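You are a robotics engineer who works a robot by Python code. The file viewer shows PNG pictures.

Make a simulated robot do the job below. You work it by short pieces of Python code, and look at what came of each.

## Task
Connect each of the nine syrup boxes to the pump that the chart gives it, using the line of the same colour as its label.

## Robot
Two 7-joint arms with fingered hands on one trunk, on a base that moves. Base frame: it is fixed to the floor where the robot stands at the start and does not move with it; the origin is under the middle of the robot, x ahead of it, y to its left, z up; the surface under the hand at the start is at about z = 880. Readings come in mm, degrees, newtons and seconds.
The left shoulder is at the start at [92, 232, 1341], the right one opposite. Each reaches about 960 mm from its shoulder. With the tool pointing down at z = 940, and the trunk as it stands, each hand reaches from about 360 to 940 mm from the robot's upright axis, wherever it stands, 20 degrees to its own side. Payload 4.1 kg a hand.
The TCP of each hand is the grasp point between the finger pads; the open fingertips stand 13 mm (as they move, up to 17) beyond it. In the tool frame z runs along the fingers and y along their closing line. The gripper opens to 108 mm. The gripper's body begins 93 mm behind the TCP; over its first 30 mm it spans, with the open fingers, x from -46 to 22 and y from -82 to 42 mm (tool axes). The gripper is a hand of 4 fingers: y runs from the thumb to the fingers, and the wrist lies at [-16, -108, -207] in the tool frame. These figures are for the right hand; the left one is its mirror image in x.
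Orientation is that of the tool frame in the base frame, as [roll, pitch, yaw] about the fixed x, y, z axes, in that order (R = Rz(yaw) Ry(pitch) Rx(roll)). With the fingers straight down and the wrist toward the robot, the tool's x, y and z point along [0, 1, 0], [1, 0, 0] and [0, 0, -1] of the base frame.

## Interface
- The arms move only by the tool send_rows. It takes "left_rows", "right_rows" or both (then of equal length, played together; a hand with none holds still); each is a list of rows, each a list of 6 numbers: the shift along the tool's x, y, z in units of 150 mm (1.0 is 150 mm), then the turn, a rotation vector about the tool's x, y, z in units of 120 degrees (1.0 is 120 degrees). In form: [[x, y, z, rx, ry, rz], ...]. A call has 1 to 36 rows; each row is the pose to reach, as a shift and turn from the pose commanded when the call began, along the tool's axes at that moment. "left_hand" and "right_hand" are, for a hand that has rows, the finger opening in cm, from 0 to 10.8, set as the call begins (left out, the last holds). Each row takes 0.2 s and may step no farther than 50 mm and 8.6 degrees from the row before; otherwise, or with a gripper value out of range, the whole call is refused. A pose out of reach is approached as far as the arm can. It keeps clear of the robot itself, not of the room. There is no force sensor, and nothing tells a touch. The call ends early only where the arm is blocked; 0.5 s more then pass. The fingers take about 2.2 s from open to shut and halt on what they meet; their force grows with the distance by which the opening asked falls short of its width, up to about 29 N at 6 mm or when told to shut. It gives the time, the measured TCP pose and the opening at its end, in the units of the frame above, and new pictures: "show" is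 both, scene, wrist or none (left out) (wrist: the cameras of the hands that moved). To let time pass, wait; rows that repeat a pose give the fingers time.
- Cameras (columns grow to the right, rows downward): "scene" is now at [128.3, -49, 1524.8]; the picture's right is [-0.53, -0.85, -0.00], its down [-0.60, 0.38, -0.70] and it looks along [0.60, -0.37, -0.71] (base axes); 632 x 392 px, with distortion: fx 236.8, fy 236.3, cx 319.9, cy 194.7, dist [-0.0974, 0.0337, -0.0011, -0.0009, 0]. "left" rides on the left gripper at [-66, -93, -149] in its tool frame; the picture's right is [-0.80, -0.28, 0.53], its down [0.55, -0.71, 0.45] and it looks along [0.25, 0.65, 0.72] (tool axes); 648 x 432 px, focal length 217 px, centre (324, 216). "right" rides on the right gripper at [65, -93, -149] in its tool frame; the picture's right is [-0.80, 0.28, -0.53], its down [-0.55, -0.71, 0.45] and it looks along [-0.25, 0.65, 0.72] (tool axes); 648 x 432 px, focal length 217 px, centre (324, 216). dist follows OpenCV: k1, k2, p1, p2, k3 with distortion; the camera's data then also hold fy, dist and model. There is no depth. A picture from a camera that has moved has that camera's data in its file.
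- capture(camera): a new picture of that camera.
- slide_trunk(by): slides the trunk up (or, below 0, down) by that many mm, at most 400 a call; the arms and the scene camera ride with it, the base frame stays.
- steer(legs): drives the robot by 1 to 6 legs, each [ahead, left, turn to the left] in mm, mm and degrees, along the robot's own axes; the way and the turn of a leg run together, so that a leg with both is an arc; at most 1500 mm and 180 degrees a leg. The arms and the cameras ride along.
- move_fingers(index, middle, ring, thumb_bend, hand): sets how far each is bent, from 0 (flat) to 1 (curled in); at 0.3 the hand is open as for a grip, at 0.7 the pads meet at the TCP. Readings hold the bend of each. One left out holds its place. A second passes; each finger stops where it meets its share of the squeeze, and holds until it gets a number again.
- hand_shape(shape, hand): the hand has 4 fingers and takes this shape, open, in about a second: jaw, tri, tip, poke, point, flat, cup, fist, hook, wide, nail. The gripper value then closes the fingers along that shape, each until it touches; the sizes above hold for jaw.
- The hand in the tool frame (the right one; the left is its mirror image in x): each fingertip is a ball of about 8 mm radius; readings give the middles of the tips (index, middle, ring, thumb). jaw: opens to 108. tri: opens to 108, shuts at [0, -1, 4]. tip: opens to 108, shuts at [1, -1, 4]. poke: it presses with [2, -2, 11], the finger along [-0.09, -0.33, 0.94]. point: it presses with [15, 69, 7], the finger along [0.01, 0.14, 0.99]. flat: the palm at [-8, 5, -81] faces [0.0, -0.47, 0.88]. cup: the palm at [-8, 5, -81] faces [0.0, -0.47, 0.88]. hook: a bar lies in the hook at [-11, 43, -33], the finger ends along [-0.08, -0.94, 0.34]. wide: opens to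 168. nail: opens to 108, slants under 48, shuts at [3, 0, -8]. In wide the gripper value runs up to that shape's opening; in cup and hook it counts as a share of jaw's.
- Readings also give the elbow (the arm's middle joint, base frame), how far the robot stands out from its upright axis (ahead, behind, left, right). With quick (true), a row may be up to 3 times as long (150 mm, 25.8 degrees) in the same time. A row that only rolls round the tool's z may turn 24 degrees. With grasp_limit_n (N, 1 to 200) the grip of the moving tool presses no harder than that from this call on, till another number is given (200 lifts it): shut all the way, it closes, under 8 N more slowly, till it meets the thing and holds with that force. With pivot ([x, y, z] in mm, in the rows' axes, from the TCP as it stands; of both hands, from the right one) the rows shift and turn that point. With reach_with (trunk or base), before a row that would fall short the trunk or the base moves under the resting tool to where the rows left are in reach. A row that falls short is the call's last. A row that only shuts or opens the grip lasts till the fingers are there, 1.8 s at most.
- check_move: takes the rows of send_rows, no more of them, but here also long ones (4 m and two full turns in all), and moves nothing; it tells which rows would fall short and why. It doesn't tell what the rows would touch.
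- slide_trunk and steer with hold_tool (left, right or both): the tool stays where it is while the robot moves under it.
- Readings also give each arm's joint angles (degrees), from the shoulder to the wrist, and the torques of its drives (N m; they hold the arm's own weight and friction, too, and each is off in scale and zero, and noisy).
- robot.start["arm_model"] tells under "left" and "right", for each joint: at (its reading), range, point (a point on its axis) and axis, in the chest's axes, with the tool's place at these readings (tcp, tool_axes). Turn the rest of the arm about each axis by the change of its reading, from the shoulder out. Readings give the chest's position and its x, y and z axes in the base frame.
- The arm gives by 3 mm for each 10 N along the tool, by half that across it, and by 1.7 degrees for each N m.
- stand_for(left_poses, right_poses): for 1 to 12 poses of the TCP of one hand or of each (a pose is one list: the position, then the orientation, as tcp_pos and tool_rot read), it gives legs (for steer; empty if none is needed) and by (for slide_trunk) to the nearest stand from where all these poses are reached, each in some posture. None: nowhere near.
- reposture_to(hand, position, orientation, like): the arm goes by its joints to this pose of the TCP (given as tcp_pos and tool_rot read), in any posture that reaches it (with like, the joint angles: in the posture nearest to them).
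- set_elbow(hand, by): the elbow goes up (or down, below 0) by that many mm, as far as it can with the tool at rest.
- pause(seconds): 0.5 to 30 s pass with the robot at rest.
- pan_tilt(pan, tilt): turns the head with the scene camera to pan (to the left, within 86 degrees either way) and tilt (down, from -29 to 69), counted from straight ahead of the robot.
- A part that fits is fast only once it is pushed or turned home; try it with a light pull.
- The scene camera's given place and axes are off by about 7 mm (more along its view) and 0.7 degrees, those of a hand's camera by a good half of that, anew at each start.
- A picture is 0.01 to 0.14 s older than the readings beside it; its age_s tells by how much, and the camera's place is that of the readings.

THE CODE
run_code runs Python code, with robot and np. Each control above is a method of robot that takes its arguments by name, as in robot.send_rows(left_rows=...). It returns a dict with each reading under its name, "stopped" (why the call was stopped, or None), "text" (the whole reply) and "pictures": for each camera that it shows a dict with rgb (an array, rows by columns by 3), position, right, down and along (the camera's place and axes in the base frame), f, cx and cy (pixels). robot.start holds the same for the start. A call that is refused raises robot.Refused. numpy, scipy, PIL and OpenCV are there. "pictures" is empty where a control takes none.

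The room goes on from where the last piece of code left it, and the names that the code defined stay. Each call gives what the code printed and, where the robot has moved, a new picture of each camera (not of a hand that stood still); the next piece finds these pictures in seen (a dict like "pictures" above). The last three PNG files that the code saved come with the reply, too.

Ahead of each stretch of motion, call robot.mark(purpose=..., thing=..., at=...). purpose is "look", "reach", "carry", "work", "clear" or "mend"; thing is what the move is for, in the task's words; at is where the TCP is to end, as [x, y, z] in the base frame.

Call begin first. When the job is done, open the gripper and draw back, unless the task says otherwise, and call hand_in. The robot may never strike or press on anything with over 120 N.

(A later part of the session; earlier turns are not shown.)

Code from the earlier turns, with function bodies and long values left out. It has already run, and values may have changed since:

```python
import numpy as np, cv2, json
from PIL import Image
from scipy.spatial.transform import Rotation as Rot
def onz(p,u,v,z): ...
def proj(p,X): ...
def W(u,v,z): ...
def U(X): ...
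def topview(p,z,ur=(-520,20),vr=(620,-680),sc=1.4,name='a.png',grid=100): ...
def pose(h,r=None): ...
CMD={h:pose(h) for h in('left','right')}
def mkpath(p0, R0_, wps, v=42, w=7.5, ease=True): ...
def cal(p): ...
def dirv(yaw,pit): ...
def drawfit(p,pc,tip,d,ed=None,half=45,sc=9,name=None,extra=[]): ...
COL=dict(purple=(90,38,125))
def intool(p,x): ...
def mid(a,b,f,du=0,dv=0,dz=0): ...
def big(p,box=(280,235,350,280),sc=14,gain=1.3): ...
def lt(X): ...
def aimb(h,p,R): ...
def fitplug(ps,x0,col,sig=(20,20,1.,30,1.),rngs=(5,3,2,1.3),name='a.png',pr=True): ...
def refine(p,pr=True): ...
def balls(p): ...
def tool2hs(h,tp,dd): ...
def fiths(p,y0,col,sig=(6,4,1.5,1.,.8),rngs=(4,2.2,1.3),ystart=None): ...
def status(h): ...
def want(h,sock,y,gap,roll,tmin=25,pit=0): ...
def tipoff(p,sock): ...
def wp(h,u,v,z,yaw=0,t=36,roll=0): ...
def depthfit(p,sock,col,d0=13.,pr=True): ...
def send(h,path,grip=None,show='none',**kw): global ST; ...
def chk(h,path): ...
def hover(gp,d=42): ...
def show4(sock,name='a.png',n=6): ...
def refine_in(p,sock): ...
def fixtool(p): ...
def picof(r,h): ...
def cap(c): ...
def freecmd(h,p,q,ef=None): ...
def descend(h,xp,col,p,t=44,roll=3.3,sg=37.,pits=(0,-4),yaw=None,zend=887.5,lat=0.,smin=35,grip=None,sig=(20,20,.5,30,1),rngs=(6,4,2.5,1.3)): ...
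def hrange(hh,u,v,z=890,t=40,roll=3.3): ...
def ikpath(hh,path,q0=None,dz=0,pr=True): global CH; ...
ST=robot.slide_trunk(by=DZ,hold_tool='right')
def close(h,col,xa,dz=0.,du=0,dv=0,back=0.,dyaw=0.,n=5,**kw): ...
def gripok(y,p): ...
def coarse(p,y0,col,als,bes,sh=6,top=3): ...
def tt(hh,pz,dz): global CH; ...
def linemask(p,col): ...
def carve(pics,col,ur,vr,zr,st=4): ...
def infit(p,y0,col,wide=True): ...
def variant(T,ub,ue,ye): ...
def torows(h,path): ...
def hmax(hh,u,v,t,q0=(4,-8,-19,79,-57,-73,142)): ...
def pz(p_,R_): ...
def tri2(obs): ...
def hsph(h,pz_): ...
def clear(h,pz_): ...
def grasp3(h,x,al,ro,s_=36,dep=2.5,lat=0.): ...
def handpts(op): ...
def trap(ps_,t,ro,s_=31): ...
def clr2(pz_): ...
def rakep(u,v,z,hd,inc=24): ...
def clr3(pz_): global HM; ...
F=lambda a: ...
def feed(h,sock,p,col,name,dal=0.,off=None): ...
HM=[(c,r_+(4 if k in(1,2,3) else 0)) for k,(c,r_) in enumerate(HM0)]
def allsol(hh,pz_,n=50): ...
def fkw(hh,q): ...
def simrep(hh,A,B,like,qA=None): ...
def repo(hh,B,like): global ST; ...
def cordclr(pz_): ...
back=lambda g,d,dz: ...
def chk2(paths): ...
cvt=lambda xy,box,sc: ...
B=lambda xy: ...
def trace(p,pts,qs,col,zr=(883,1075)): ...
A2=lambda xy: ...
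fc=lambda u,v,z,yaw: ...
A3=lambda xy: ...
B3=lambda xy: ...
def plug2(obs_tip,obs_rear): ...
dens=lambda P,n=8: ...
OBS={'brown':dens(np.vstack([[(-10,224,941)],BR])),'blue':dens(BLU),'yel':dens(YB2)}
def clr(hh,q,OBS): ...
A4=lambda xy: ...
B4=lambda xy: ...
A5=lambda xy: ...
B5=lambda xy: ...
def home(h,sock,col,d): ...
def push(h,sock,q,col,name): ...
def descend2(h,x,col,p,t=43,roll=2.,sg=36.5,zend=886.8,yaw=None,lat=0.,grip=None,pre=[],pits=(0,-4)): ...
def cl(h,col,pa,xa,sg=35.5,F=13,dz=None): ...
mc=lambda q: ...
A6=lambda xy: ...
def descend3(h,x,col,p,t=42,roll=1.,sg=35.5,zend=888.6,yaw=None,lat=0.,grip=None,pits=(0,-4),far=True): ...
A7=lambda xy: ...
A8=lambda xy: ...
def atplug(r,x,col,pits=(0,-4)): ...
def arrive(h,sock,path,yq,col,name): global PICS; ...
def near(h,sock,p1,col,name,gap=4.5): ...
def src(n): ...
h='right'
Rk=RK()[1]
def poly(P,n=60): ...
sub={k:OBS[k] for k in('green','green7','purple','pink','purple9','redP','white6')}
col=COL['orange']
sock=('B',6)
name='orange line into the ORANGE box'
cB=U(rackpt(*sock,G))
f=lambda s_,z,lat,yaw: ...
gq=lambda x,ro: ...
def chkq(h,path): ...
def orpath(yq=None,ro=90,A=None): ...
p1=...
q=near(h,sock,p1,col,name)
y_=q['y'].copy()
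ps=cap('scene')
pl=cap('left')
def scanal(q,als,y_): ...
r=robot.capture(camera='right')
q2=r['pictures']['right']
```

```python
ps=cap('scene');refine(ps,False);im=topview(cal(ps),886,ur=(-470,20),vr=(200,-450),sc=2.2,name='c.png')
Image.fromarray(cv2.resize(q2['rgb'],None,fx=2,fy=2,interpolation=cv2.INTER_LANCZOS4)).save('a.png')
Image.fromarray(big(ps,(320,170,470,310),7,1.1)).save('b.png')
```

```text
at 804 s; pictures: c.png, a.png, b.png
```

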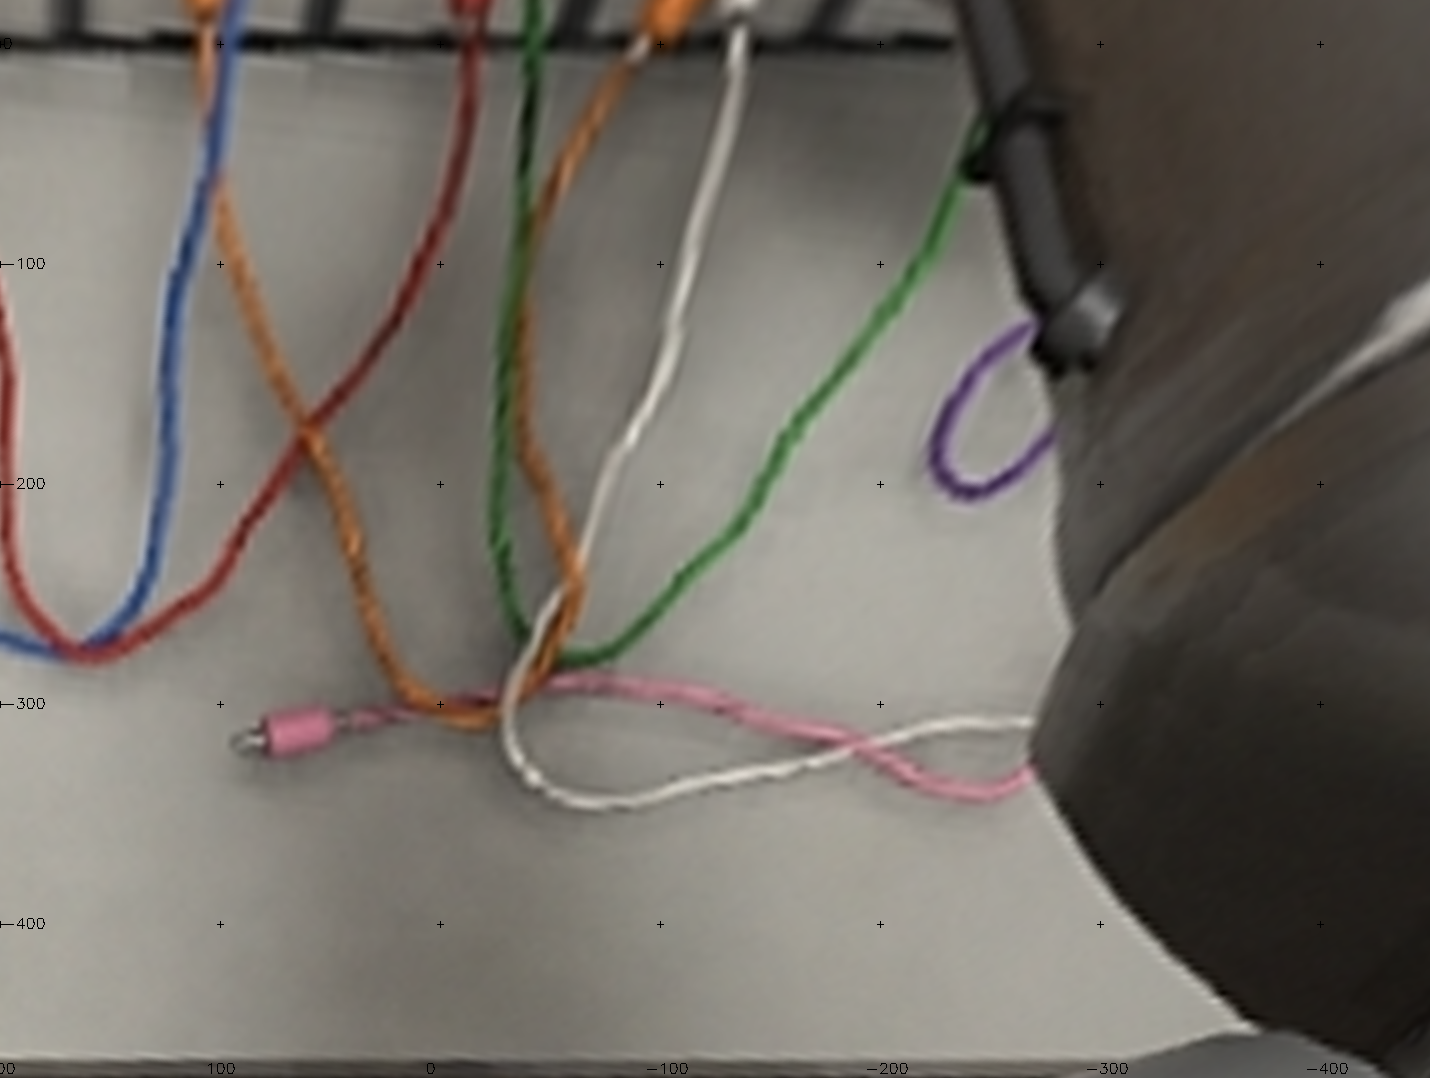

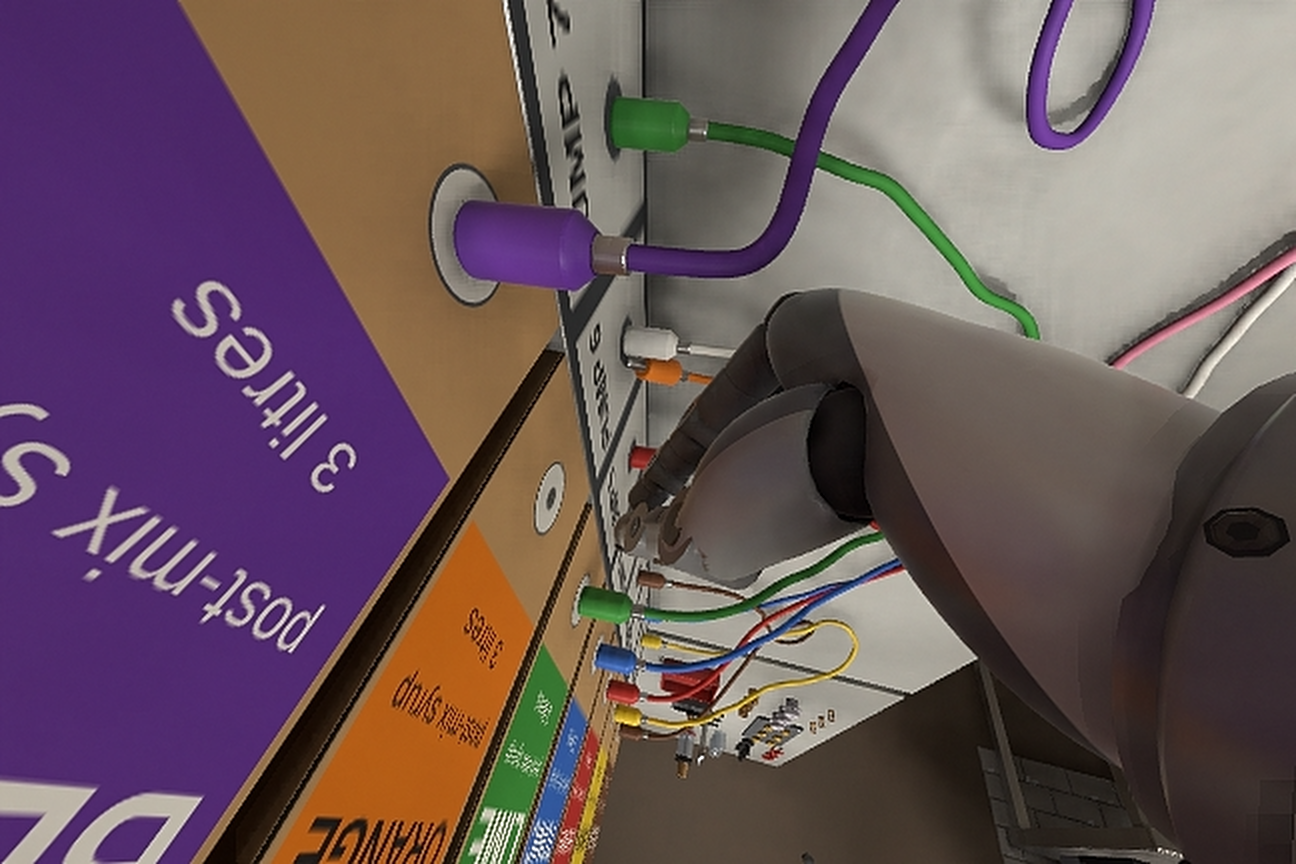

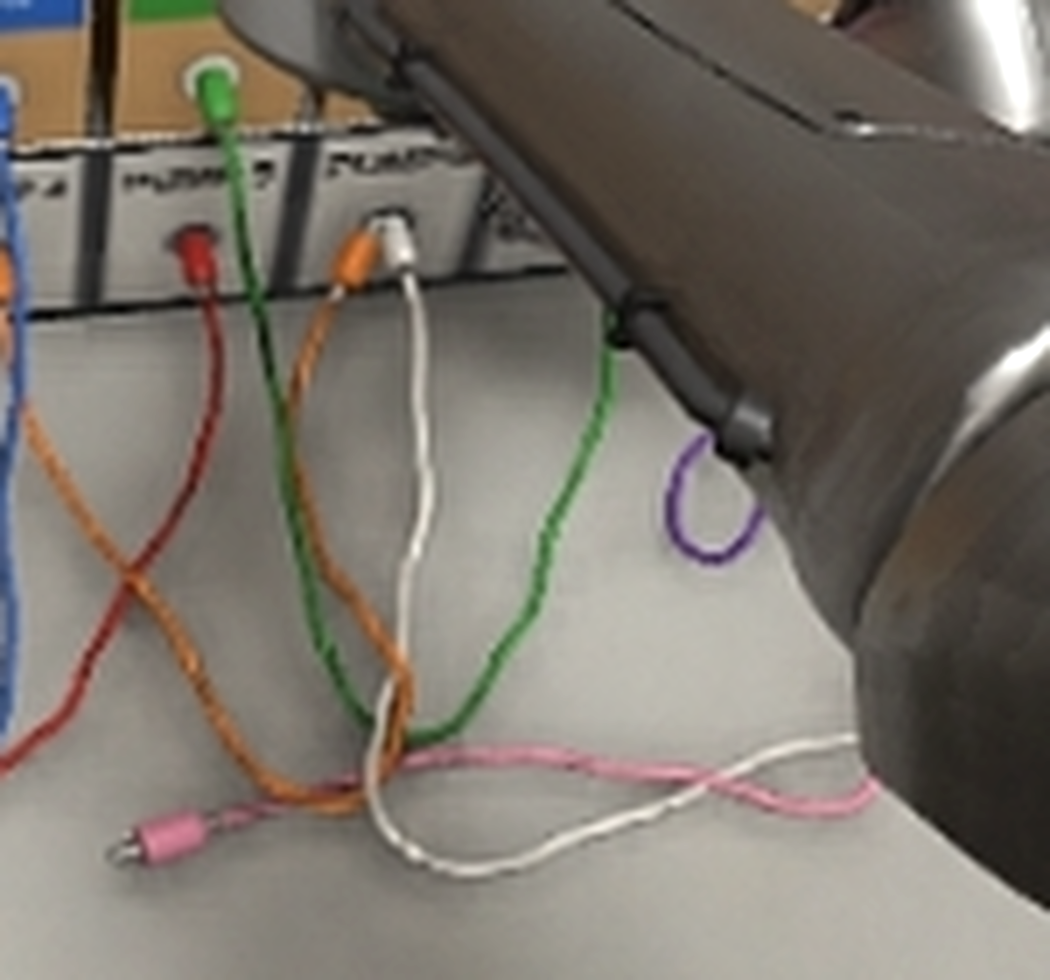

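```python
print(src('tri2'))
Image.fromarray(big(q2,(295,150,375,205),16,1.5)).save('a.png')
Image.fromarray(big(ps,(355,190,395,225),24,1.1)).save('b.png')
r=robot.pause(seconds=.5) if False else None
```

```text
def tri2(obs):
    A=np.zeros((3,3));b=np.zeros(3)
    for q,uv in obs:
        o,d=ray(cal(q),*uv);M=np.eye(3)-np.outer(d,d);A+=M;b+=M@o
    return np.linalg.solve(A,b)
at 804 s; pictures: a.png, b.png
```

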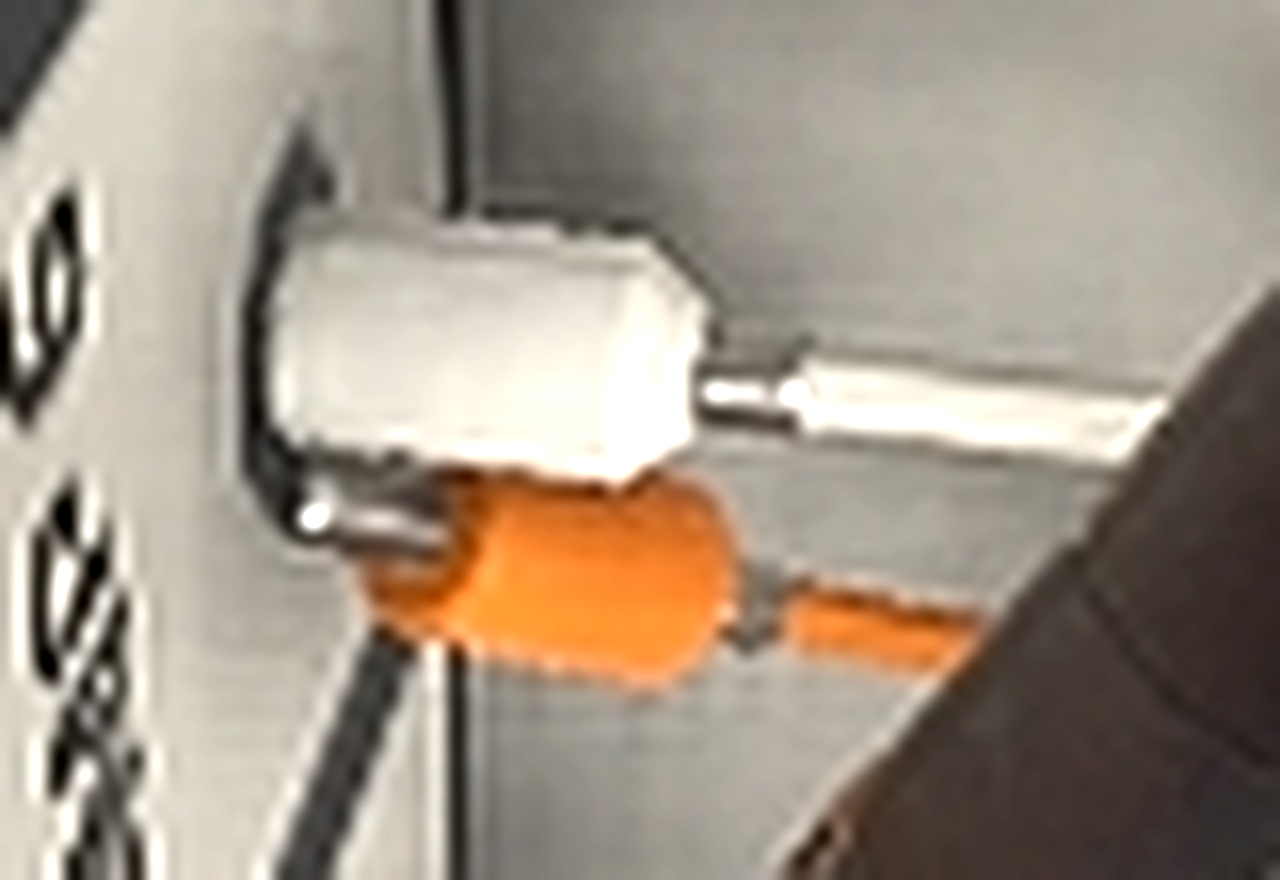

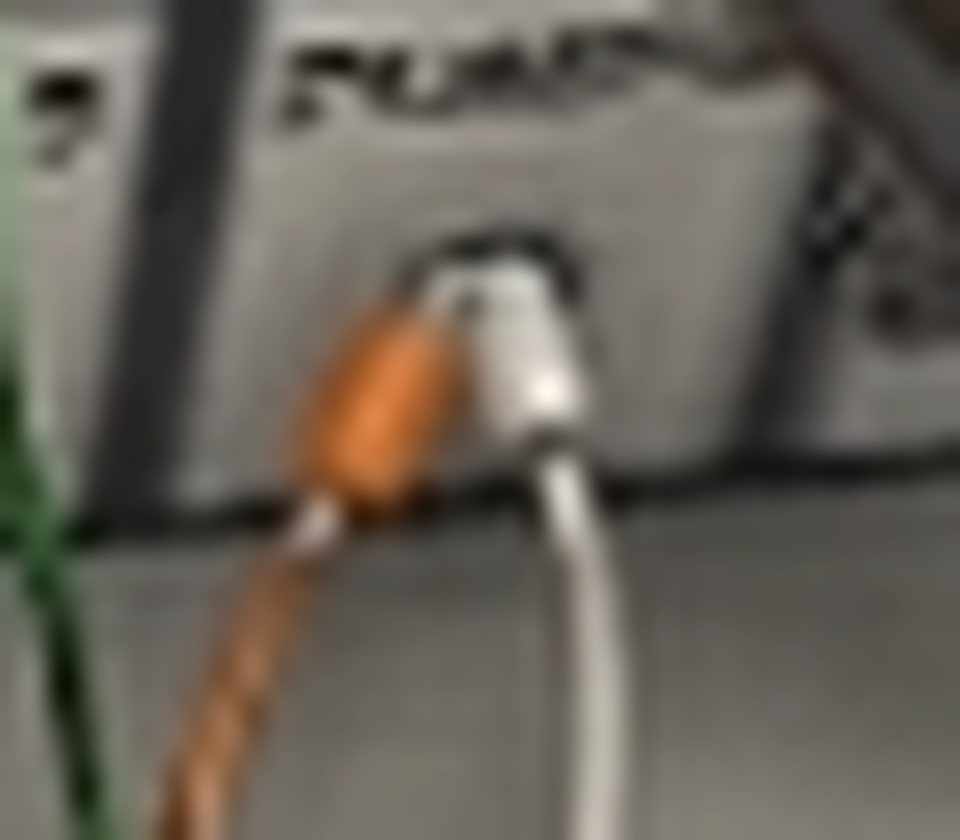

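```python
b1=(295,150,375,205);b2=(355,190,395,225)
x0=plug2([(q2,cvt((300,505),b1,16)),(ps,cvt((462,272),b2,24))],[(q2,cvt((755,610),b1,16)),(ps,cvt((318,522),b2,24))]);print(x0)
xf=fitplug([q2,ps],x0,col,sig=(3,3,3,8,8),rngs=(2.5,1.5,1.3),name='a.png')
print('wh P6 depth',depthfit(q2,('P',6),None,13.5))
for s_ in(0,14,25,35,45,55): print(s_,U(W(*xf[:3])-dirv(*xf[3:])*s_))
print('green',OBS['green'][::6].round())
print('redP',OBS['redP'][::6].round())
```

```text
[  -5.  -103.8  951.8  -41.8   32.6]
plug [  -6.  -105.5  953.9  -48.7   37.6] med 0.2 n 65
   depth ('P', 6) [13.6  0.2  0.2  0.9  1.3] sd 0.27 score 57
wh P6 depth 13.57590163338324
0 [  -6.  -105.5  953.9]
14 [-13.3 -97.2 945.4]
25 [-19.  -90.6 938.7]
35 [-24.3 -84.7 932.6]
45 [-29.5 -78.7 926.5]
55 [-34.7 -72.8 920.4]
green [[ -10.    0. 1061.]
 [ -41.    2. 1058.]
 [ -75.    3. 1051.]
 [-107.    2. 1040.]
 [-134.   -0. 1024.]
 [-167.   -7. 1002.]
 [-192.  -13.  983.]
 [-216.  -20.  963.]
 [-242.  -29.  942.]
 [-266.  -44.  916.]]
redP [[ -10.    0.  941.]
 [ -53.    0.  938.]
 [-100.    6.  925.]
 [-150.   27.  909.]
 [-200.   70.  893.]
 [-243.  100.  890.]]
at 804 s; pictures: a.png
```

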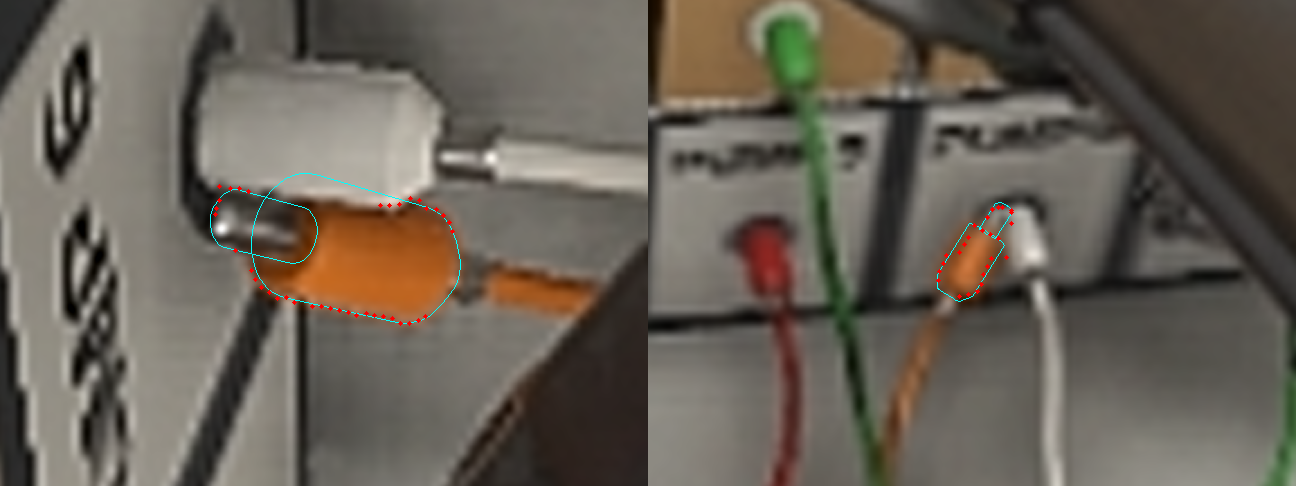

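```python
for j,(c_,r_) in enumerate(HM): print(j,c_,r_)
xf=np.array([-5.5,-104.8,953,-46,35.5])
WP=np.array([[u_,-112,941.] for u_ in np.arange(-2,-30,-2)])
OBS['white6']=poly([(-30,-112,941),(-50,-112,940),(-110,-106,928),(-180,-92,905),(-240,-62,888),(-300,-30,892)])
sub={k:OBS[k] for k in('green','green7','purple','pink','purple9','redP','white6')}
def full(q):
    c_=clr(h,q,sub);S=hsph(h,q);c_['wplug']=min((round(np.linalg.norm(WP-c,axis=1).min()-r_-9),j) for j,(c,r_) in enumerate(S));return c_
for al in(15,25,35,45):
    for ro in(0,15,30,45,60,75,90):
        q=grasp3(h,xf,al,ro,35,.7);c_=full(q);print(al,ro,{k:v for k,v in c_.items() if v[0]<12})
```

```text
0 (0, -22, 3) 8
1 (-2, -29, -12) 14
2 (-3, -36, -28) 16
3 (-5, -48, -58) 21
4 (-10, -56, -100) 26
5 (0, 22, 4) 8
6 (5, 31, -14) 9
7 (8, 36, -35) 10
8 (10, 32, -60) 12
9 (10, 15, -90) 16
10 (-10, -4, -52) 8
11 (-27, -8, -60) 8
12 (-15, 25, -45) 11
13 (-35, 25, -52) 11
14 (-40, 30, -75) 12
15 (-12, -20, -120) 36
16 (-14, -60, -160) 42
17 (-16, -108, -207) 50
18 (65, -93, -149) 28
19 (25, -77, -155) 14
15 0 {'green': (6, 15), 'redP': (7, 3), 'white6': (4, 5), 'rack': (-17, 18), 'wplug': (3, 5)}
15 15 {'green': (-17, 16), 'white6': (-4, 6), 'rack': (5, 0), 'wplug': (3, 5)}
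15 30 {'green': (-34, 16), 'white6': (-6, 7), 'rack': (8, 0), 'wplug': (4, 5)}
15 45 {'green': (-11, 16), 'white6': (-4, 7), 'wplug': (6, 6)}
15 60 {'white6': (3, 8), 'table': (11, 14), 'wplug': (8, 6)}
15 75 {'white6': (-8, 15), 'table': (-4, 14), 'wplug': (11, 6)}
15 90 {'green7': (6, 15), 'white6': (-9, 15), 'table': (-19, 14), 'rack': (8, 5)}
25 0 {'redP': (-3, 3), 'white6': (4, 5), 'rack': (0, 18), 'wplug': (3, 5)}
25 15 {'green': (2, 16), 'redP': (9, 3), 'white6': (-3, 6), 'rack': (5, 0), 'wplug': (3, 5)}
25 30 {'green': (-27, 16), 'white6': (-8, 7), 'rack': (8, 0), 'wplug': (4, 5)}
25 45 {'green': (-35, 16), 'white6': (-8, 8), 'wplug': (7, 5)}
25 60 {'green': (-8, 16), 'white6': (-4, 9), 'table': (0, 14), 'wplug': (10, 5)}
25 75 {'green': (10, 17), 'white6': (-20, 15), 'table': (-13, 14)}
25 90 {'green7': (4, 16), 'white6': (-25, 15), 'table': (-25, 14), 'rack': (8, 5)}
35 0 {'redP': (-12, 3), 'white6': (4, 5), 'rack': (1, 1), 'wplug': (3, 5)}
35 15 {'green': (11, 18), 'redP': (-2, 3), 'white6': (0, 6), 'rack': (5, 0), 'wplug': (3, 5)}
35 30 {'green': (-3, 16), 'redP': (9, 3), 'white6': (-6, 7), 'table': (11, 14), 'rack': (8, 0), 'wplug': (4, 5)}
35 45 {'green': (-25, 16), 'white6': (-11, 8), 'table': (1, 14), 'wplug': (7, 5)}
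35 60 {'green': (-23, 16), 'white6': (-13, 9), 'table': (-10, 14), 'wplug': (10, 5)}
35 75 {'green': (-20, 17), 'white6': (-17, 15), 'table': (-21, 14)}
35 90 {'green': (-13, 17), 'green7': (4, 17), 'white6': (-24, 15), 'table': (-30, 14), 'rack': (8, 5)}
45 0 {'redP': (-19, 15), 'white6': (4, 5), 'rack': (1, 1), 'wplug': (3, 5)}
45 15 {'redP': (-17, 15), 'white6': (2, 6), 'table': (6, 14), 'rack': (5, 0), 'wplug': (3, 5)}
45 30 {'green': (1, 18), 'redP': (-9, 15), 'white6': (0, 7), 'table': (-2, 14), 'rack': (8, 0), 'wplug': (4, 5)}
45 45 {'green': (-4, 18), 'redP': (4, 15), 'white6': (-1, 8), 'table': (-11, 14), 'wplug': (7, 5)}
45 60 {'green': (-8, 16), 'white6': (-2, 9), 'table': (-19, 14), 'wplug': (10, 5)}
45 75 {'green': (-27, 17), 'white6': (0, 15), 'table': (-27, 14)}
45 90 {'green': (-50, 17), 'green7': (2, 17), 'white6': (-18, 16), 'table': (-34, 14), 'rack': (8, 5)}
at 804 s; pictures: none, as the robot has not moved
```

```python
pp=trace(q2,[(300,128),(330,130),(360,131),(380,128),(392,115),(400,95),(405,75),(412,55),(422,35),(435,15)],[ps],COL['purple']) if False else None
for al in(36,42,48,54):
    for ro in(100,108,116,124):
        out=[]
        for gap in(5,-14):
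            q=grasp3(h,np.r_[cB-[gap,0,0],0,0],al,ro,35.5,0.5);c_=clr(h,q,sub);out.append({k:v for k,v in c_.items() if v[0]<30 and k!='rack'})
        print(al,ro,out,tt(h,q,0))
for al in(5,10,15,20):
    for ro in(50,55,60,65,70):
        q=grasp3(h,xf,al,ro,35,.7);c_=full(q);print(al,ro,{k:v for k,v in c_.items() if v[0]<14})
```

```text
36 100 [{'purple': (13, 15)}, {'purple': (3, 15)}] [  6  33  21  92  80 -73 130] e0 m42
36 108 [{'purple': (8, 15)}, {'purple': (-2, 15)}] [  6  33  21  88  89 -71 127] e0 m44
36 116 [{'purple': (6, 15)}, {'purple': (-6, 16)}] [  7  32  23  83  97 -72 123] e0 m43
36 124 [{'purple': (-4, 16)}, {'purple': (-19, 16)}] [  8  31  25  78 103 -74 121] e0 m41
42 100 [{'purple': (25, 15)}, {'purple': (15, 15)}] [  6  26  26  97  71 -75 135] e0 m37
42 108 [{'purple': (20, 15)}, {'purple': (11, 15)}] [  5  28  25  93  81 -71 134] e0 m38
42 116 [{'purple': (18, 15)}, {'purple': (6, 16)}] [  5  28  25  89  90 -69 131] e0 m41
42 124 [{'purple': (12, 16)}, {'purple': (-4, 16)}] [  5  28  26  85  98 -69 129] e0 m43
48 100 [{}, {'purple': (27, 15)}] [  8  18  31 101  61 -78 139] e0 m33
48 108 [{}, {'purple': (24, 15)}] [  6  21  30  98  71 -74 140] e0 m32
48 116 [{}, {'purple': (20, 16)}] [  5  23  29  94  80 -70 139] e0 m33
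48 124 [{'purple': (19, 18)}, {'purple': (11, 16)}] [  4  24  28  91  90 -67 137] e0 m35
54 100 [{}, {}] [ 11  10  36 104  51 -82 140] e0 m32
54 108 [{}, {}] [  9  13  35 102  60 -78 143] e0 m29
54 116 [{}, {}] [  7  15  34  99  69 -73 145] e0 m27
54 124 [{'purple': (20, 18)}, {'purple': (15, 18)}] [  5  18  32  96  79 -69 145] e0 m27
5 50 {'white6': (-10, 14), 'wplug': (4, 6)}
5 55 {'white6': (-9, 14), 'wplug': (5, 6)}
5 60 {'white6': (-3, 14), 'wplug': (6, 6)}
5 65 {'white6': (3, 12), 'wplug': (7, 6)}
5 70 {'white6': (1, 10), 'table': (10, 14), 'wplug': (8, 6)}
10 50 {'green': (10, 16), 'white6': (-3, 14), 'wplug': (5, 6)}
10 55 {'white6': (-2, 14), 'wplug': (6, 6)}
10 60 {'white6': (2, 14), 'wplug': (7, 6)}
10 65 {'white6': (6, 10), 'table': (11, 14), 'wplug': (8, 6)}
10 70 {'white6': (2, 10), 'table': (5, 14), 'wplug': (9, 6)}
15 50 {'green': (-2, 16), 'white6': (-1, 8), 'wplug': (7, 6)}
15 55 {'green': (7, 16), 'white6': (1, 8), 'wplug': (7, 6)}
15 60 {'white6': (3, 8), 'table': (11, 14), 'wplug': (8, 6)}
15 65 {'white6': (4, 15), 'table': (6, 14), 'wplug': (9, 6)}
15 70 {'white6': (-2, 15), 'table': (1, 14), 'wplug': (10, 6)}
20 50 {'green': (-14, 16), 'white6': (-5, 8), 'wplug': (8, 5)}
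20 55 {'green': (-6, 16), 'white6': (-3, 8), 'table': (10, 14), 'wplug': (8, 6)}
20 60 {'green': (4, 16), 'white6': (1, 8), 'table': (5, 14), 'wplug': (9, 6)}
20 65 {'green': (13, 16), 'white6': (0, 15), 'table': (1, 14), 'wplug': (10, 6)}
20 70 {'white6': (-8, 15), 'table': (-4, 14), 'wplug': (11, 6)}
at 804 s; pictures: none, as the robot has not moved
```

```python
g=grasp3(h,xf,14,61,35,.7);print((Rk.T@g[1]).round(2),np.degrees((Rot.from_matrix(CMD[h][1]).inv()*Rot.from_matrix(g[1])).magnitude()))
for d in(0,10,20,30,45,60):
    q=hover(g,d);print(d,U(q[0]).round(),{k:v for k,v in full(q).items() if v[0]<20})
hv=hover(g,42)
path=mkpath(*CMD[h],[mid(CMD[h],hv,.3,du=-40),mid(CMD[h],hv,.75,du=-25),hv]);print(len(path));print([min((v[0],k) for k,v in full(q).items()) for q in path]);chk(h,path+[g]);o=ikpath(h,path+[g])
print(U(ST['right_elbow']))
cc=U(hv[0]+hv[1]@np.array([65,-93,-149]));print('cam',cc)
```

```text
[[ 0.3  0.   0.9]
 [-0.7 -0.7  0.2]
 [ 0.7 -0.7 -0.2]] 57.177155529212165
0 [-28. -85. 933.] {'white6': (5, 8), 'table': (11, 14), 'rack': (17, 5), 'wplug': (8, 6)}
10 [-38. -88. 936.] {'white6': (1, 12), 'table': (13, 14), 'wplug': (8, 5)}
20 [-47. -90. 938.] {'white6': (-4, 12), 'table': (16, 14), 'wplug': (9, 5)}
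30 [-57. -93. 941.] {'white6': (-7, 12), 'table': (18, 14), 'wplug': (13, 5)}
45 [-71. -96. 944.] {'white6': (-8, 13)}
60 [ -85. -100.  948.] {'white6': (-6, 13)}
10
[(25, 'purple'), (37, 'purple'), (52, 'purple'), (46, 'white6'), (33, 'white6'), (19, 'white6'), (6, 'white6'), (-8, 'white6'), (-12, 'white6'), (-7, 'white6')]
11 every row is in reach
max err 6 bad rows [5, 6] min margin 2 last [17, -19, 40, 90, -23, -40, 122]
[-232.7    7.5 1330.5]
cam [-185.1 -111.  1088.7]
at 804 s; pictures: scene, right
```

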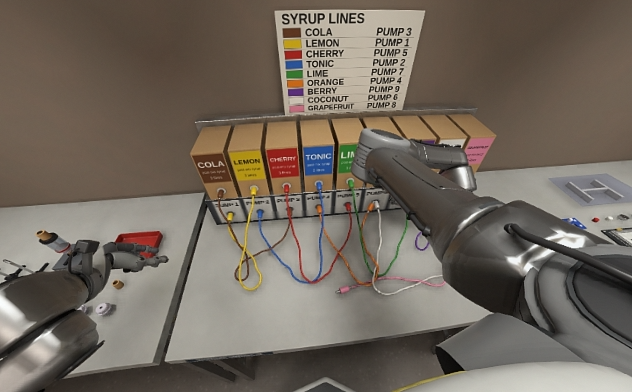

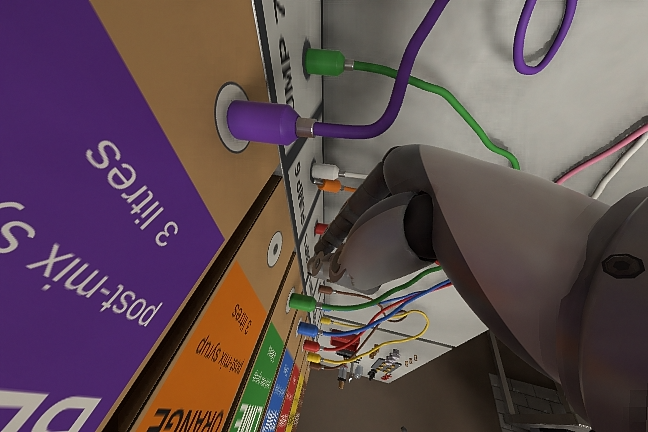

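```python
pcs=cal(ps);print(U(pcs['position']))
tv=[(-5,-87),(-30,-72),(-55,-58),(-80,-47),(-120,-38),(-180,-37)];zs=[920,911,902,894,886,885]
LO=np.array([U(onz(pcs,*proj(pcs,W(a,b,886)),z_)) for (a,b),z_ in zip(tv,zs)]);print(LO.round())
LOp=poly(LO,40);res_=[]
for k in(1,4,7,10):
    P=LOp[k];d=LOp[k-1]-LOp[k+1];d/=np.linalg.norm(d);hd=np.degrees(np.arctan2(d[1],d[0]));pt=np.degrees(np.arcsin(d[2]))
    for dy in(0,15,30):
        for t in(10,20,30,40,50):
            for ro in(10,20,30,40,50):
                q=wp(h,*P,hd+dy,t,ro);c_=full(q);m_=min((v[0]+(8 if kk=='table' else 0),kk,v[1]) for kk,v in c_.items());res_.append((m_[0],k,P.round().tolist(),round(hd),round(pt),dy,t,ro,m_[1:]))
for a_ in sorted(res_,key=lambda a:-a[0])[:25]: print(a_)
```

```text
[-611.5  174.9 1614.3]
[[ -33.  -75.  920.]
 [ -50.  -64.  911.]
 [ -67.  -53.  902.]
 [ -86.  -45.  894.]
 [-120.  -38.  886.]
 [-179.  -37.  885.]]
(3, 4, [-46.0, -66.0, 913.0], -33, 24, 30, 50, 50, ('white6', 14))
(3, 10, [-65.0, -54.0, 903.0], -29, 23, 30, 20, 50, ('white6', 13))
(2, 7, [-55.0, -60.0, 908.0], -33, 24, 30, 50, 50, ('white6', 9))
(1, 1, [-36.0, -73.0, 918.0], -35, 24, 30, 50, 50, ('white6', 14))
(0, 1, [-36.0, -73.0, 918.0], -35, 24, 0, 20, 40, ('white6', 7))
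(0, 4, [-46.0, -66.0, 913.0], -33, 24, 30, 30, 50, ('white6', 14))
(0, 7, [-55.0, -60.0, 908.0], -33, 24, 0, 20, 30, ('white6', 7))
(0, 7, [-55.0, -60.0, 908.0], -33, 24, 30, 20, 50, ('white6', 13))
(0, 10, [-65.0, -54.0, 903.0], -29, 23, 30, 10, 20, ('rack', 18))
(0, 10, [-65.0, -54.0, 903.0], -29, 23, 30, 30, 20, ('white6', 7))
(0, 10, [-65.0, -54.0, 903.0], -29, 23, 30, 40, 50, ('white6', 14))
(-1, 1, [-36.0, -73.0, 918.0], -35, 24, 0, 20, 50, ('white6', 8))
(-1, 1, [-36.0, -73.0, 918.0], -35, 24, 15, 40, 50, ('white6', 8))
(-1, 1, [-36.0, -73.0, 918.0], -35, 24, 30, 30, 50, ('white6', 13))
(-1, 4, [-46.0, -66.0, 913.0], -33, 24, 0, 10, 40, ('white6', 8))
(-1, 10, [-65.0, -54.0, 903.0], -29, 23, 0, 40, 50, ('white6', 8))
(-1, 10, [-65.0, -54.0, 903.0], -29, 23, 15, 20, 20, ('white6', 7))
(-1, 10, [-65.0, -54.0, 903.0], -29, 23, 15, 40, 50, ('white6', 8))
(-1, 10, [-65.0, -54.0, 903.0], -29, 23, 30, 10, 50, ('rack', 18))
(-1, 10, [-65.0, -54.0, 903.0], -29, 23, 30, 20, 20, ('white6', 13))
(-1, 10, [-65.0, -54.0, 903.0], -29, 23, 30, 30, 50, ('white6', 14))
(-1, 10, [-65.0, -54.0, 903.0], -29, 23, 30, 50, 50, ('white6', 9))
(-2, 4, [-46.0, -66.0, 913.0], -33, 24, 0, 10, 50, ('white6', 14))
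(-2, 4, [-46.0, -66.0, 913.0], -33, 24, 15, 40, 30, ('white6', 7))
(-2, 4, [-46.0, -66.0, 913.0], -33, 24, 30, 20, 50, ('white6', 13))
at 804 s; pictures: none, as the robot has not moved
```

```python
from scipy.optimize import minimize,differential_evolution
HMc=np.array([c for c,r_ in HM],float);HMr=np.array([r_ for c,r_ in HM],float)
def obsall(xf):
    d=Rk.T@dirv(*xf[3:]);body=np.array([xf[:3]-d*s_ for s_ in np.arange(16,42,2.)])
    P=[(body,8.8),(poly(np.vstack([xf[:3]-d*46,xf[:3]-d*56,LO[2:]]),50),3.3),(WP,9.),(OBS['white6'],3.),(OBS['green'],3.),(OBS['redP'],3.),(OBS['green7'],3.),(OBS['purple'],3.)]
    return np.vstack([a for a,b in P]),np.concatenate([np.full(len(a),b) for a,b in P]),np.concatenate([np.full(len(a),i) for i,(a,b) in enumerate(P)])
OP,OR_,OI=obsall(xf);NM=['or','orl','wplug','white6','green','redP','green7','purple']
def clall(q,det=False):
    C=U(q[0]+HMc@q[1].T);D=np.linalg.norm(C[:,None]-OP[None],axis=2)-HMr[:,None]-OR_[None]
    tb=(C[:,2]-881-HMr).min();rk=(-C[:,0]-HMr).min()
    if det: return {**{NM[i]:(round(D[:,OI==i].min()),int(D[:,OI==i].min(1).argmin())) for i in range(8) if D[:,OI==i].min()<15},'table':round(tb),'rack':round(rk)}
    return min(D.min(),tb-2,rk-2)
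def cost(z):
    g=grasp3(h,xf,z[0],z[1],z[2],.7);a=(g[0]+Rk@z[3:6],g[1]);b=(g[0]+Rk@z[6:9],g[1])
    qs=[mid(g,a,f_) for f_ in(0,.35,.7,1)]+[mid(a,b,f_) for f_ in(.25,.5,.75,1)]+[(b[0]+Rk@np.array([-4,-3,12.])*k,g[1]) for k in(1,2,3,4)]
    return -min(clall(q) for q in qs)
best=differential_evolution(cost,[(5,28),(45,75),(33,38),(-30,-12),(-10,14),(-5,20),(-60,-30),(-10,25),(10,45)],maxiter=40,popsize=12,seed=1,polish=False);z=best.x;print(z,best.fun)
g=grasp3(h,xf,z[0],z[1],z[2],.7);a=(g[0]+Rk@z[3:6],g[1]);b=(g[0]+Rk@z[6:9],g[1])
for q_ in(g,mid(g,a,.5),a,mid(a,b,.5),b): print(clall(q_,True))
```

```text
[ 18.7  60.   37.6 -15.6  -4.8   2.2 -54.5  23.4  43.2] 3.0599134665935193
{'or': (5, 0), 'orl': (12, 0), 'wplug': (11, 6), 'white6': (1, 8), 'green': (5, 16), 'table': 5, 'rack': 18}
{'or': (6, 0), 'orl': (12, 0), 'wplug': (11, 5), 'white6': (3, 8), 'green': (7, 16), 'table': 6, 'rack': 26}
{'or': (9, 0), 'orl': (14, 0), 'wplug': (12, 5), 'white6': (3, 12), 'green': (10, 16), 'table': 8, 'rack': 34}
{'white6': (-3, 6), 'green': (11, 4), 'table': 28, 'rack': 53}
{'green': (7, 3), 'table': 48, 'rack': 73}
at 804 s; pictures: none, as the robot has not moved
```

```python
g=grasp3(h,xf,15,60,37,.7);off=lambda g,*d:(g[0]+Rk@np.array(d,float),g[1])
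b=off(g,-55,21,42);b2=off(g,-66,6,80)
path=mkpath(*CMD[h],[(mid(CMD[h],b2,.4,du=-22)[0],mid(CMD[h],b2,.35)[1]),(b2[0],mid(CMD[h],b2,.85)[1]),b],v=36,w=7.5);print([round(clall(q)) for q in path])
if chk(h,path+[off(g,-32,12,14),off(g,-15,-2,2),g]):
    robot.mark(purpose='mend',thing='orange line: pick up its fallen plug',at=list(map(float,g[0])))
    r=send(h,path,grip=3.1,show='both');ph=picof(r,h);refine(ph);status(h)
    xg=fitplug([q2,ph],xf,col,sig=(3,3,3,8,8),rngs=(4,2.5,1.5,1.3),name='a.png')
```

```text
[25, 39, 55, 67, 64, 61, 55, 40, 20, 12]
13 every row is in reach
r 10 rows err [ 1.6 -1.6  1.6] open 32.6 q [ 86 -13 146 111   7 -51  17]
sockets B6 v [0.34, 0.09, 0.26, -0.01, 0.04, -0.01]
pinch [-79.2 -62.4 975.9] [[0.0, 23.8, 5.1], [-9.8, -3.8, -51.8], [-27.2, -7.4, -60.2], [-1.1, -24.0, 3.2]] [13.73, 5.46, -5.7, 3.27, 0.47, -0.38, 0.06] t 806.6
plug [  -4.  -105.1  952.6  -45.2   35. ] med 0.17 n 120
at 807 s; pictures: scene, right, a.png
```

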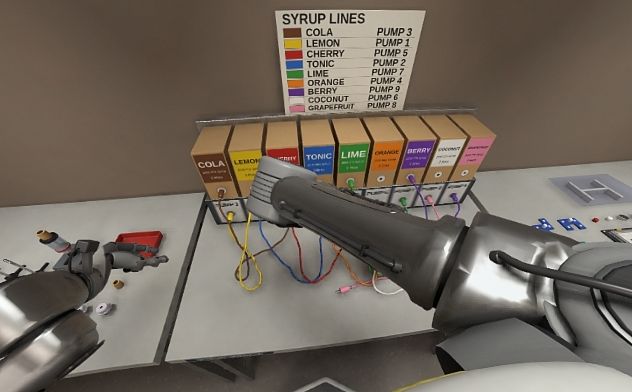

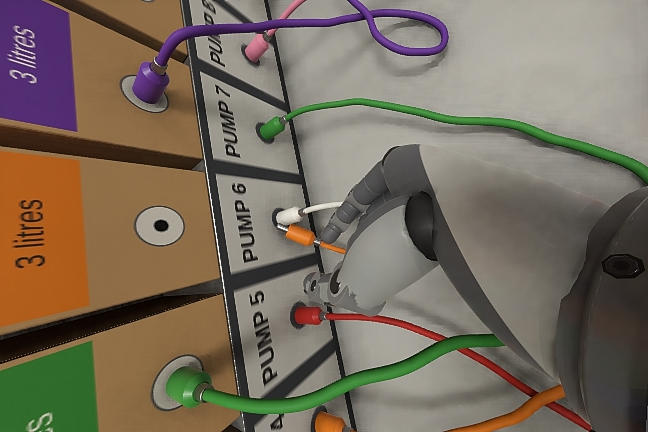

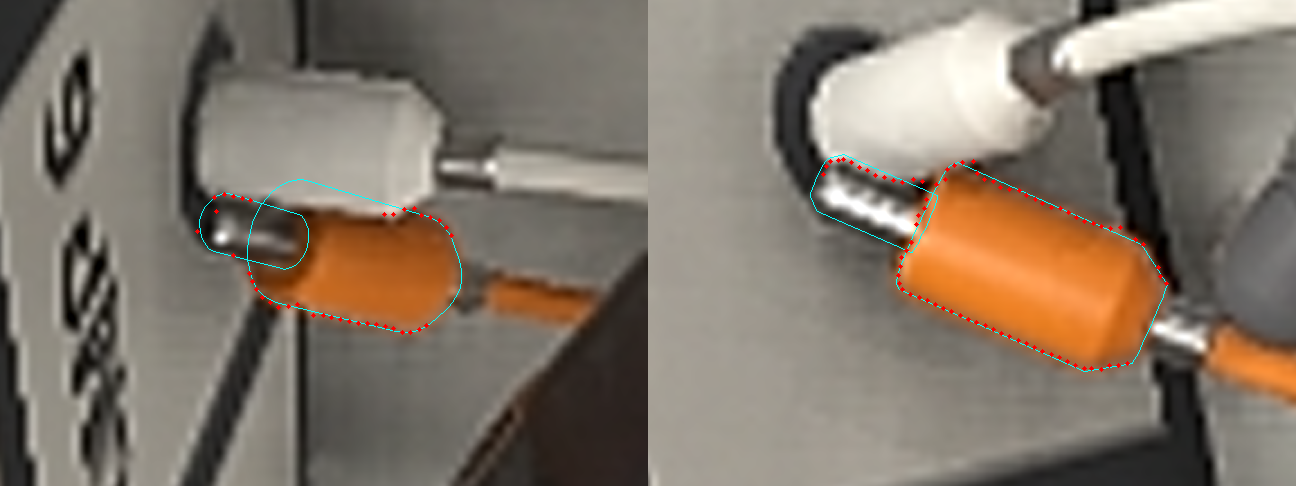

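```python
xf=xg.copy();OP,OR_,OI=obsall(xf)
g=freecmd(h,ph,grasp3(h,xf,15,60,36,1.0),ef=[1.0,-1.0,1.2])
path=[off(g,-44,18,28),off(g,-30,11,13),off(g,-18,2,4),off(g,-8,-1,1),g];print([round(clall(q)) for q in path]);print(U(ST['right_elbow']))
if chk(h,path):
    r=send(h,path,show='wrist');pa=picof(r,h);refine(pa);status(h)
    xa=fitplug([pa],xf,col,sig=(1.5,1.5,1.5,4,4),rngs=(4,2.5,1.5,1.3),name=None);pa['yy']=tool2hs(h,*intool(pa,xa));print(pa['yy'],'prior',tool2hs(h,*intool(pa,xf)))
    Image.fromarray(drawfit(pa,cal(pa),W(*xa[:3]),dirv(*xa[3:]),half=50,sc=7,extra=balls(pa))).save('a.png')
```

```text
[5, -9, 0, 4, 4]
[-316.3  205.7 1334.8]
5 every row is in reach
r 5 rows err [-2.8 -1.3 -0.1] open 30.1 q [ 81  -4 147  96   7 -45  11]
sockets B6 v [-0.51, 0.56, -0.68, -0.03, -0.05, -0.02]
pinch [-28.4 -84.2 931.9] [[0.4, 23.5, 5.8], [-9.8, -3.8, -51.8], [-27.2, -7.4, -60.2], [-1.1, -24.0, 3.2]] [17.93, 6.13, -6.66, 0.21, 1.05, -1.1, -0.07] t 808.1
plug [  -2.5 -105.   951.3  -42.6   34.1] med 0.13 n 123
[18.  -0.5 38.6 -0.4 -1.7] prior [15.7 -0.1 38.4 -1.5 -1.5]
at 808 s; pictures: scene, right, a.png
```

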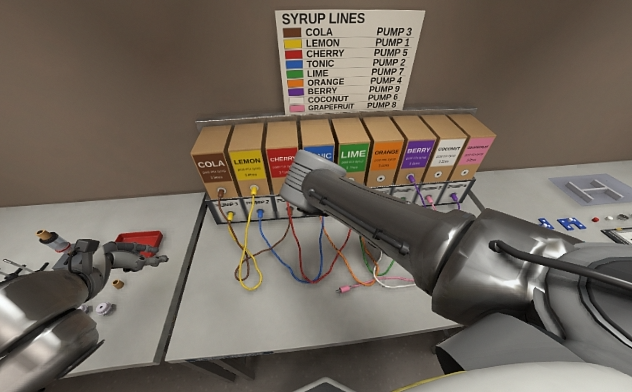

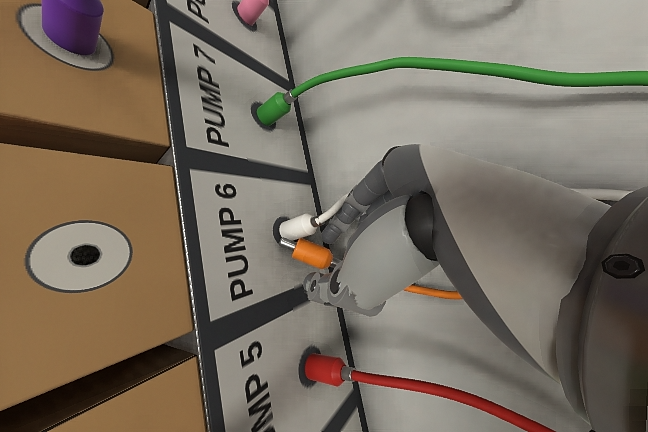

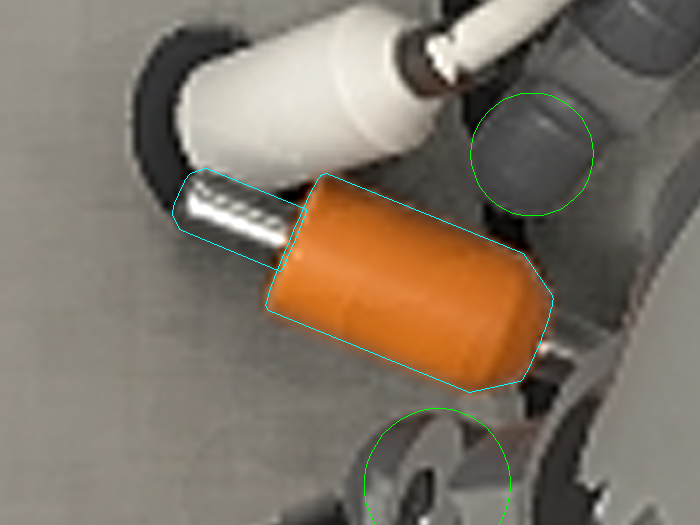

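```python
g2=freecmd(h,pa,grasp3(h,xa,17,60,35,1.2),ef=[-2,-1.2,0]);print((g2[0]-CMD[h][0])@Rk,clall(g2,True))
def outpath(c0,end=(-385,-288),yaw=-98,t=47,ym=-62,tm=46):
    return mkpath(*c0,[off(c0,-12,1,3),off(c0,-34,8,22),(off(c0,-62,4,58)[0],c0[1]),wp(h,-165,-150,1005,-32,52,38),wp(h,-275,-255,980,ym,tm,14),wp(h,end[0]+18,end[1]-2,925,yaw+8,t,2),wp(h,*end,899,yaw,t,1)],v=42,w=7.8)
for kw in(dict(),dict(yaw=-90),dict(tm=40),dict(t=42,tm=40)):
    path=outpath(g2,**kw);print(kw,len(path),[round(clall(q)) for q in path][2:]);chk(h,[g2]+path+[wp(h,-385,-288,888.7,kw.get('yaw',-98)-8,kw.get('t',47),1)])
o=ikpath(h,path)
for a_ in o[::2]: print(round(a_[0]),a_[2])
```

```text
[ 3.8 -0.7  0.8] {'or': (5, 0), 'orl': (13, 0), 'wplug': (7, 6), 'white6': (6, 8), 'table': 9, 'rack': 13}
{} 17 [31, 43, 61, 75, 83, 83, 86, 86, 83, 75, 64, 49, 32, 17, 8]
19 right hand would fall short: row 19 (row 19: the arm would meet the robot's body; short by 10.0 mm and 8.0 degrees; another posture of the arm reaches the last pose; with reach_with the robot looks for a place from which the rows are in reach)
{'yaw': -90} 17 [29, 40, 56, 75, 79, 84, 83, 84, 87, 81, 68, 50, 31, 16, 8]
19 right hand would fall short: row 19 (row 19: the arm would meet the robot's body; short by 5.0 mm and 4.0 degrees; another posture of the arm reaches the last pose; with reach_with the robot looks for a place from which the rows are in reach)
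{'tm': 40} 18 [29, 40, 56, 75, 79, 84, 84, 85, 86, 80, 72, 61, 47, 31, 16, 8]
20 right hand would fall short: row 20 (row 20: the arm would meet the robot's body; short by 11.0 mm and 8.0 degrees; another posture of the arm reaches the last pose; with reach_with the robot looks for a place from which the rows are in reach)
{'t': 42, 'tm': 40} 17 [31, 42, 60, 75, 83, 83, 86, 86, 83, 75, 63, 49, 32, 17, 8]
19 every row is in reach
max err 68 bad rows [0, 1, 2, 3, 4, 9, 10, 11, 12, 13] min margin 2 last [33, -17, 84, 85, -86, -87, 162]
25 [64, -21, 113, 97, -1, -42, 49]
8 [77, -21, 129, 113, 0, -53, 36]
4 [84, -21, 134, 117, -15, -43, 46]
0 [86, -20, 135, 116, -36, -33, 64]
0 [87, -12, 142, 111, -63, -21, 84]
45 [62, -21, 113, 106, -86, -46, 124]
15 [25, -21, 65, 100, -76, -85, 144]
0 [30, -19, 78, 90, -84, -86, 155]
0 [33, -17, 84, 85, -86, -87, 162]
at 808 s; pictures: scene
```

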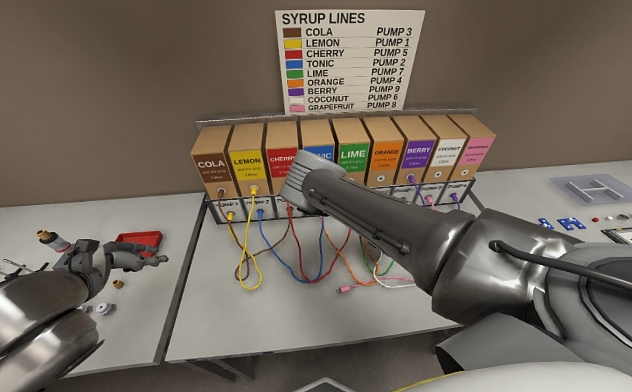

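```python
def outpath(c0,end=(-260,-236),yaw=-70,t=49):
    return mkpath(*c0,[off(c0,-12,1,3),off(c0,-34,8,22),(off(c0,-62,2,58)[0],c0[1]),wp(h,-160,-170,1000,-38,54,36),wp(h,-238,-240,955,-62,50,10),wp(h,end[0]+2,end[1]-2,912,yaw,t,2),wp(h,*end,898,yaw,t,1)],v=42,w=7.8)
gq=lambda x,ro,al=49:grasp3(h,np.array(x,float),al,ro,35,.5)
def inpath(c0,A,yq=None,ro=112,gap=9):
    pre=gq([*(cB-[gap,0,0]),0,0],ro) if yq is None else aimb(h,*want(h,sock,yq,gap,ro))
    return mkpath(*c0,[gq(*a) for a in A]+[pre],v=46,w=8.4)
path=outpath(g2);print(len(path),[round(clall(q)) for q in path][2:])
dn=wp(h,-260,-236,888.7,-70,49,1);print(full(dn))
As=[[([-244,-272,915,-68,3],6),([-215,-262,965,-58,10],40),([-160,-205,1015,-38,16],80),([-95,-145,1050,-18,14],106),([-40,-117,1060,-4,4],112)],
    [([-244,-272,915,-66,0],6),([-205,-255,965,-50,4],40),([-150,-195,1015,-32,10],80),([-90,-140,1050,-14,10],106),([-40,-117,1060,-3,3],112)]]
for A in As:
    p2=inpath(dn,A);print(len(p2),[min((v[0],k[:2]) for k,v in full(q).items()) for q in p2]);print(chkq(h,[g2]+path+[dn]+p2))
```

```text
15 [29, 37, 50, 68, 68, 71, 66, 66, 62, 56, 40, 18, 6]
{'green': (-1, 17), 'green7': (33, 3), 'purple': (30, 1), 'pink': (-3, 6), 'purple9': (108, 1), 'redP': (92, 17), 'white6': (55, 4), 'table': (-1, 5), 'rack': (170, 17), 'wplug': (159, 17)}
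21 [(-6, 'pi'), (8, 'pi'), (17, 'pi'), (24, 'pi'), (29, 'pi'), (35, 'pi'), (42, 'pi'), (49, 'pi'), (55, 'pi'), (59, 'ta'), (61, 'ta'), (63, 'ta'), (69, 'gr'), (70, 'gr'), (70, 'gr'), (71, 'gr'), (70, 'gr'), (70, 'wh'), (62, 'pu'), (45, 'pu'), (35, 'ra')]
(False, "right hand would fall short: row 12, 13, 14, 15, 16, 17, 18, 19, 20, 22, 23 (row 12: the arm would meet the robot's body; short by 26.0 mm and 7.0 degrees; another posture of the arm reaches the last pose; with reach_with the robot looks for a place from which the rows are in reach)")
20 [(-5, 'pi'), (10, 'pi'), (19, 'pi'), (26, 'pi'), (32, 'pi'), (38, 'pi'), (46, 'pi'), (54, 'pi'), (61, 'pi'), (67, 'pu'), (73, 'pu'), (75, 'gr'), (73, 'gr'), (73, 'gr'), (73, 'gr'), (74, 'gr'), (72, 'wh'), (64, 'pu'), (45, 'pu'), (35, 'ra')]
(False, "right hand would fall short: row 12, 13, 14, 15, 16, 17, 18, 19, 20 (row 12: the arm would meet the robot's body; short by 26.0 mm and 7.0 degrees; another posture of the arm reaches the last pose; with reach_with the robot looks for a place from which the rows are in reach)")
at 808 s; pictures: scene
```

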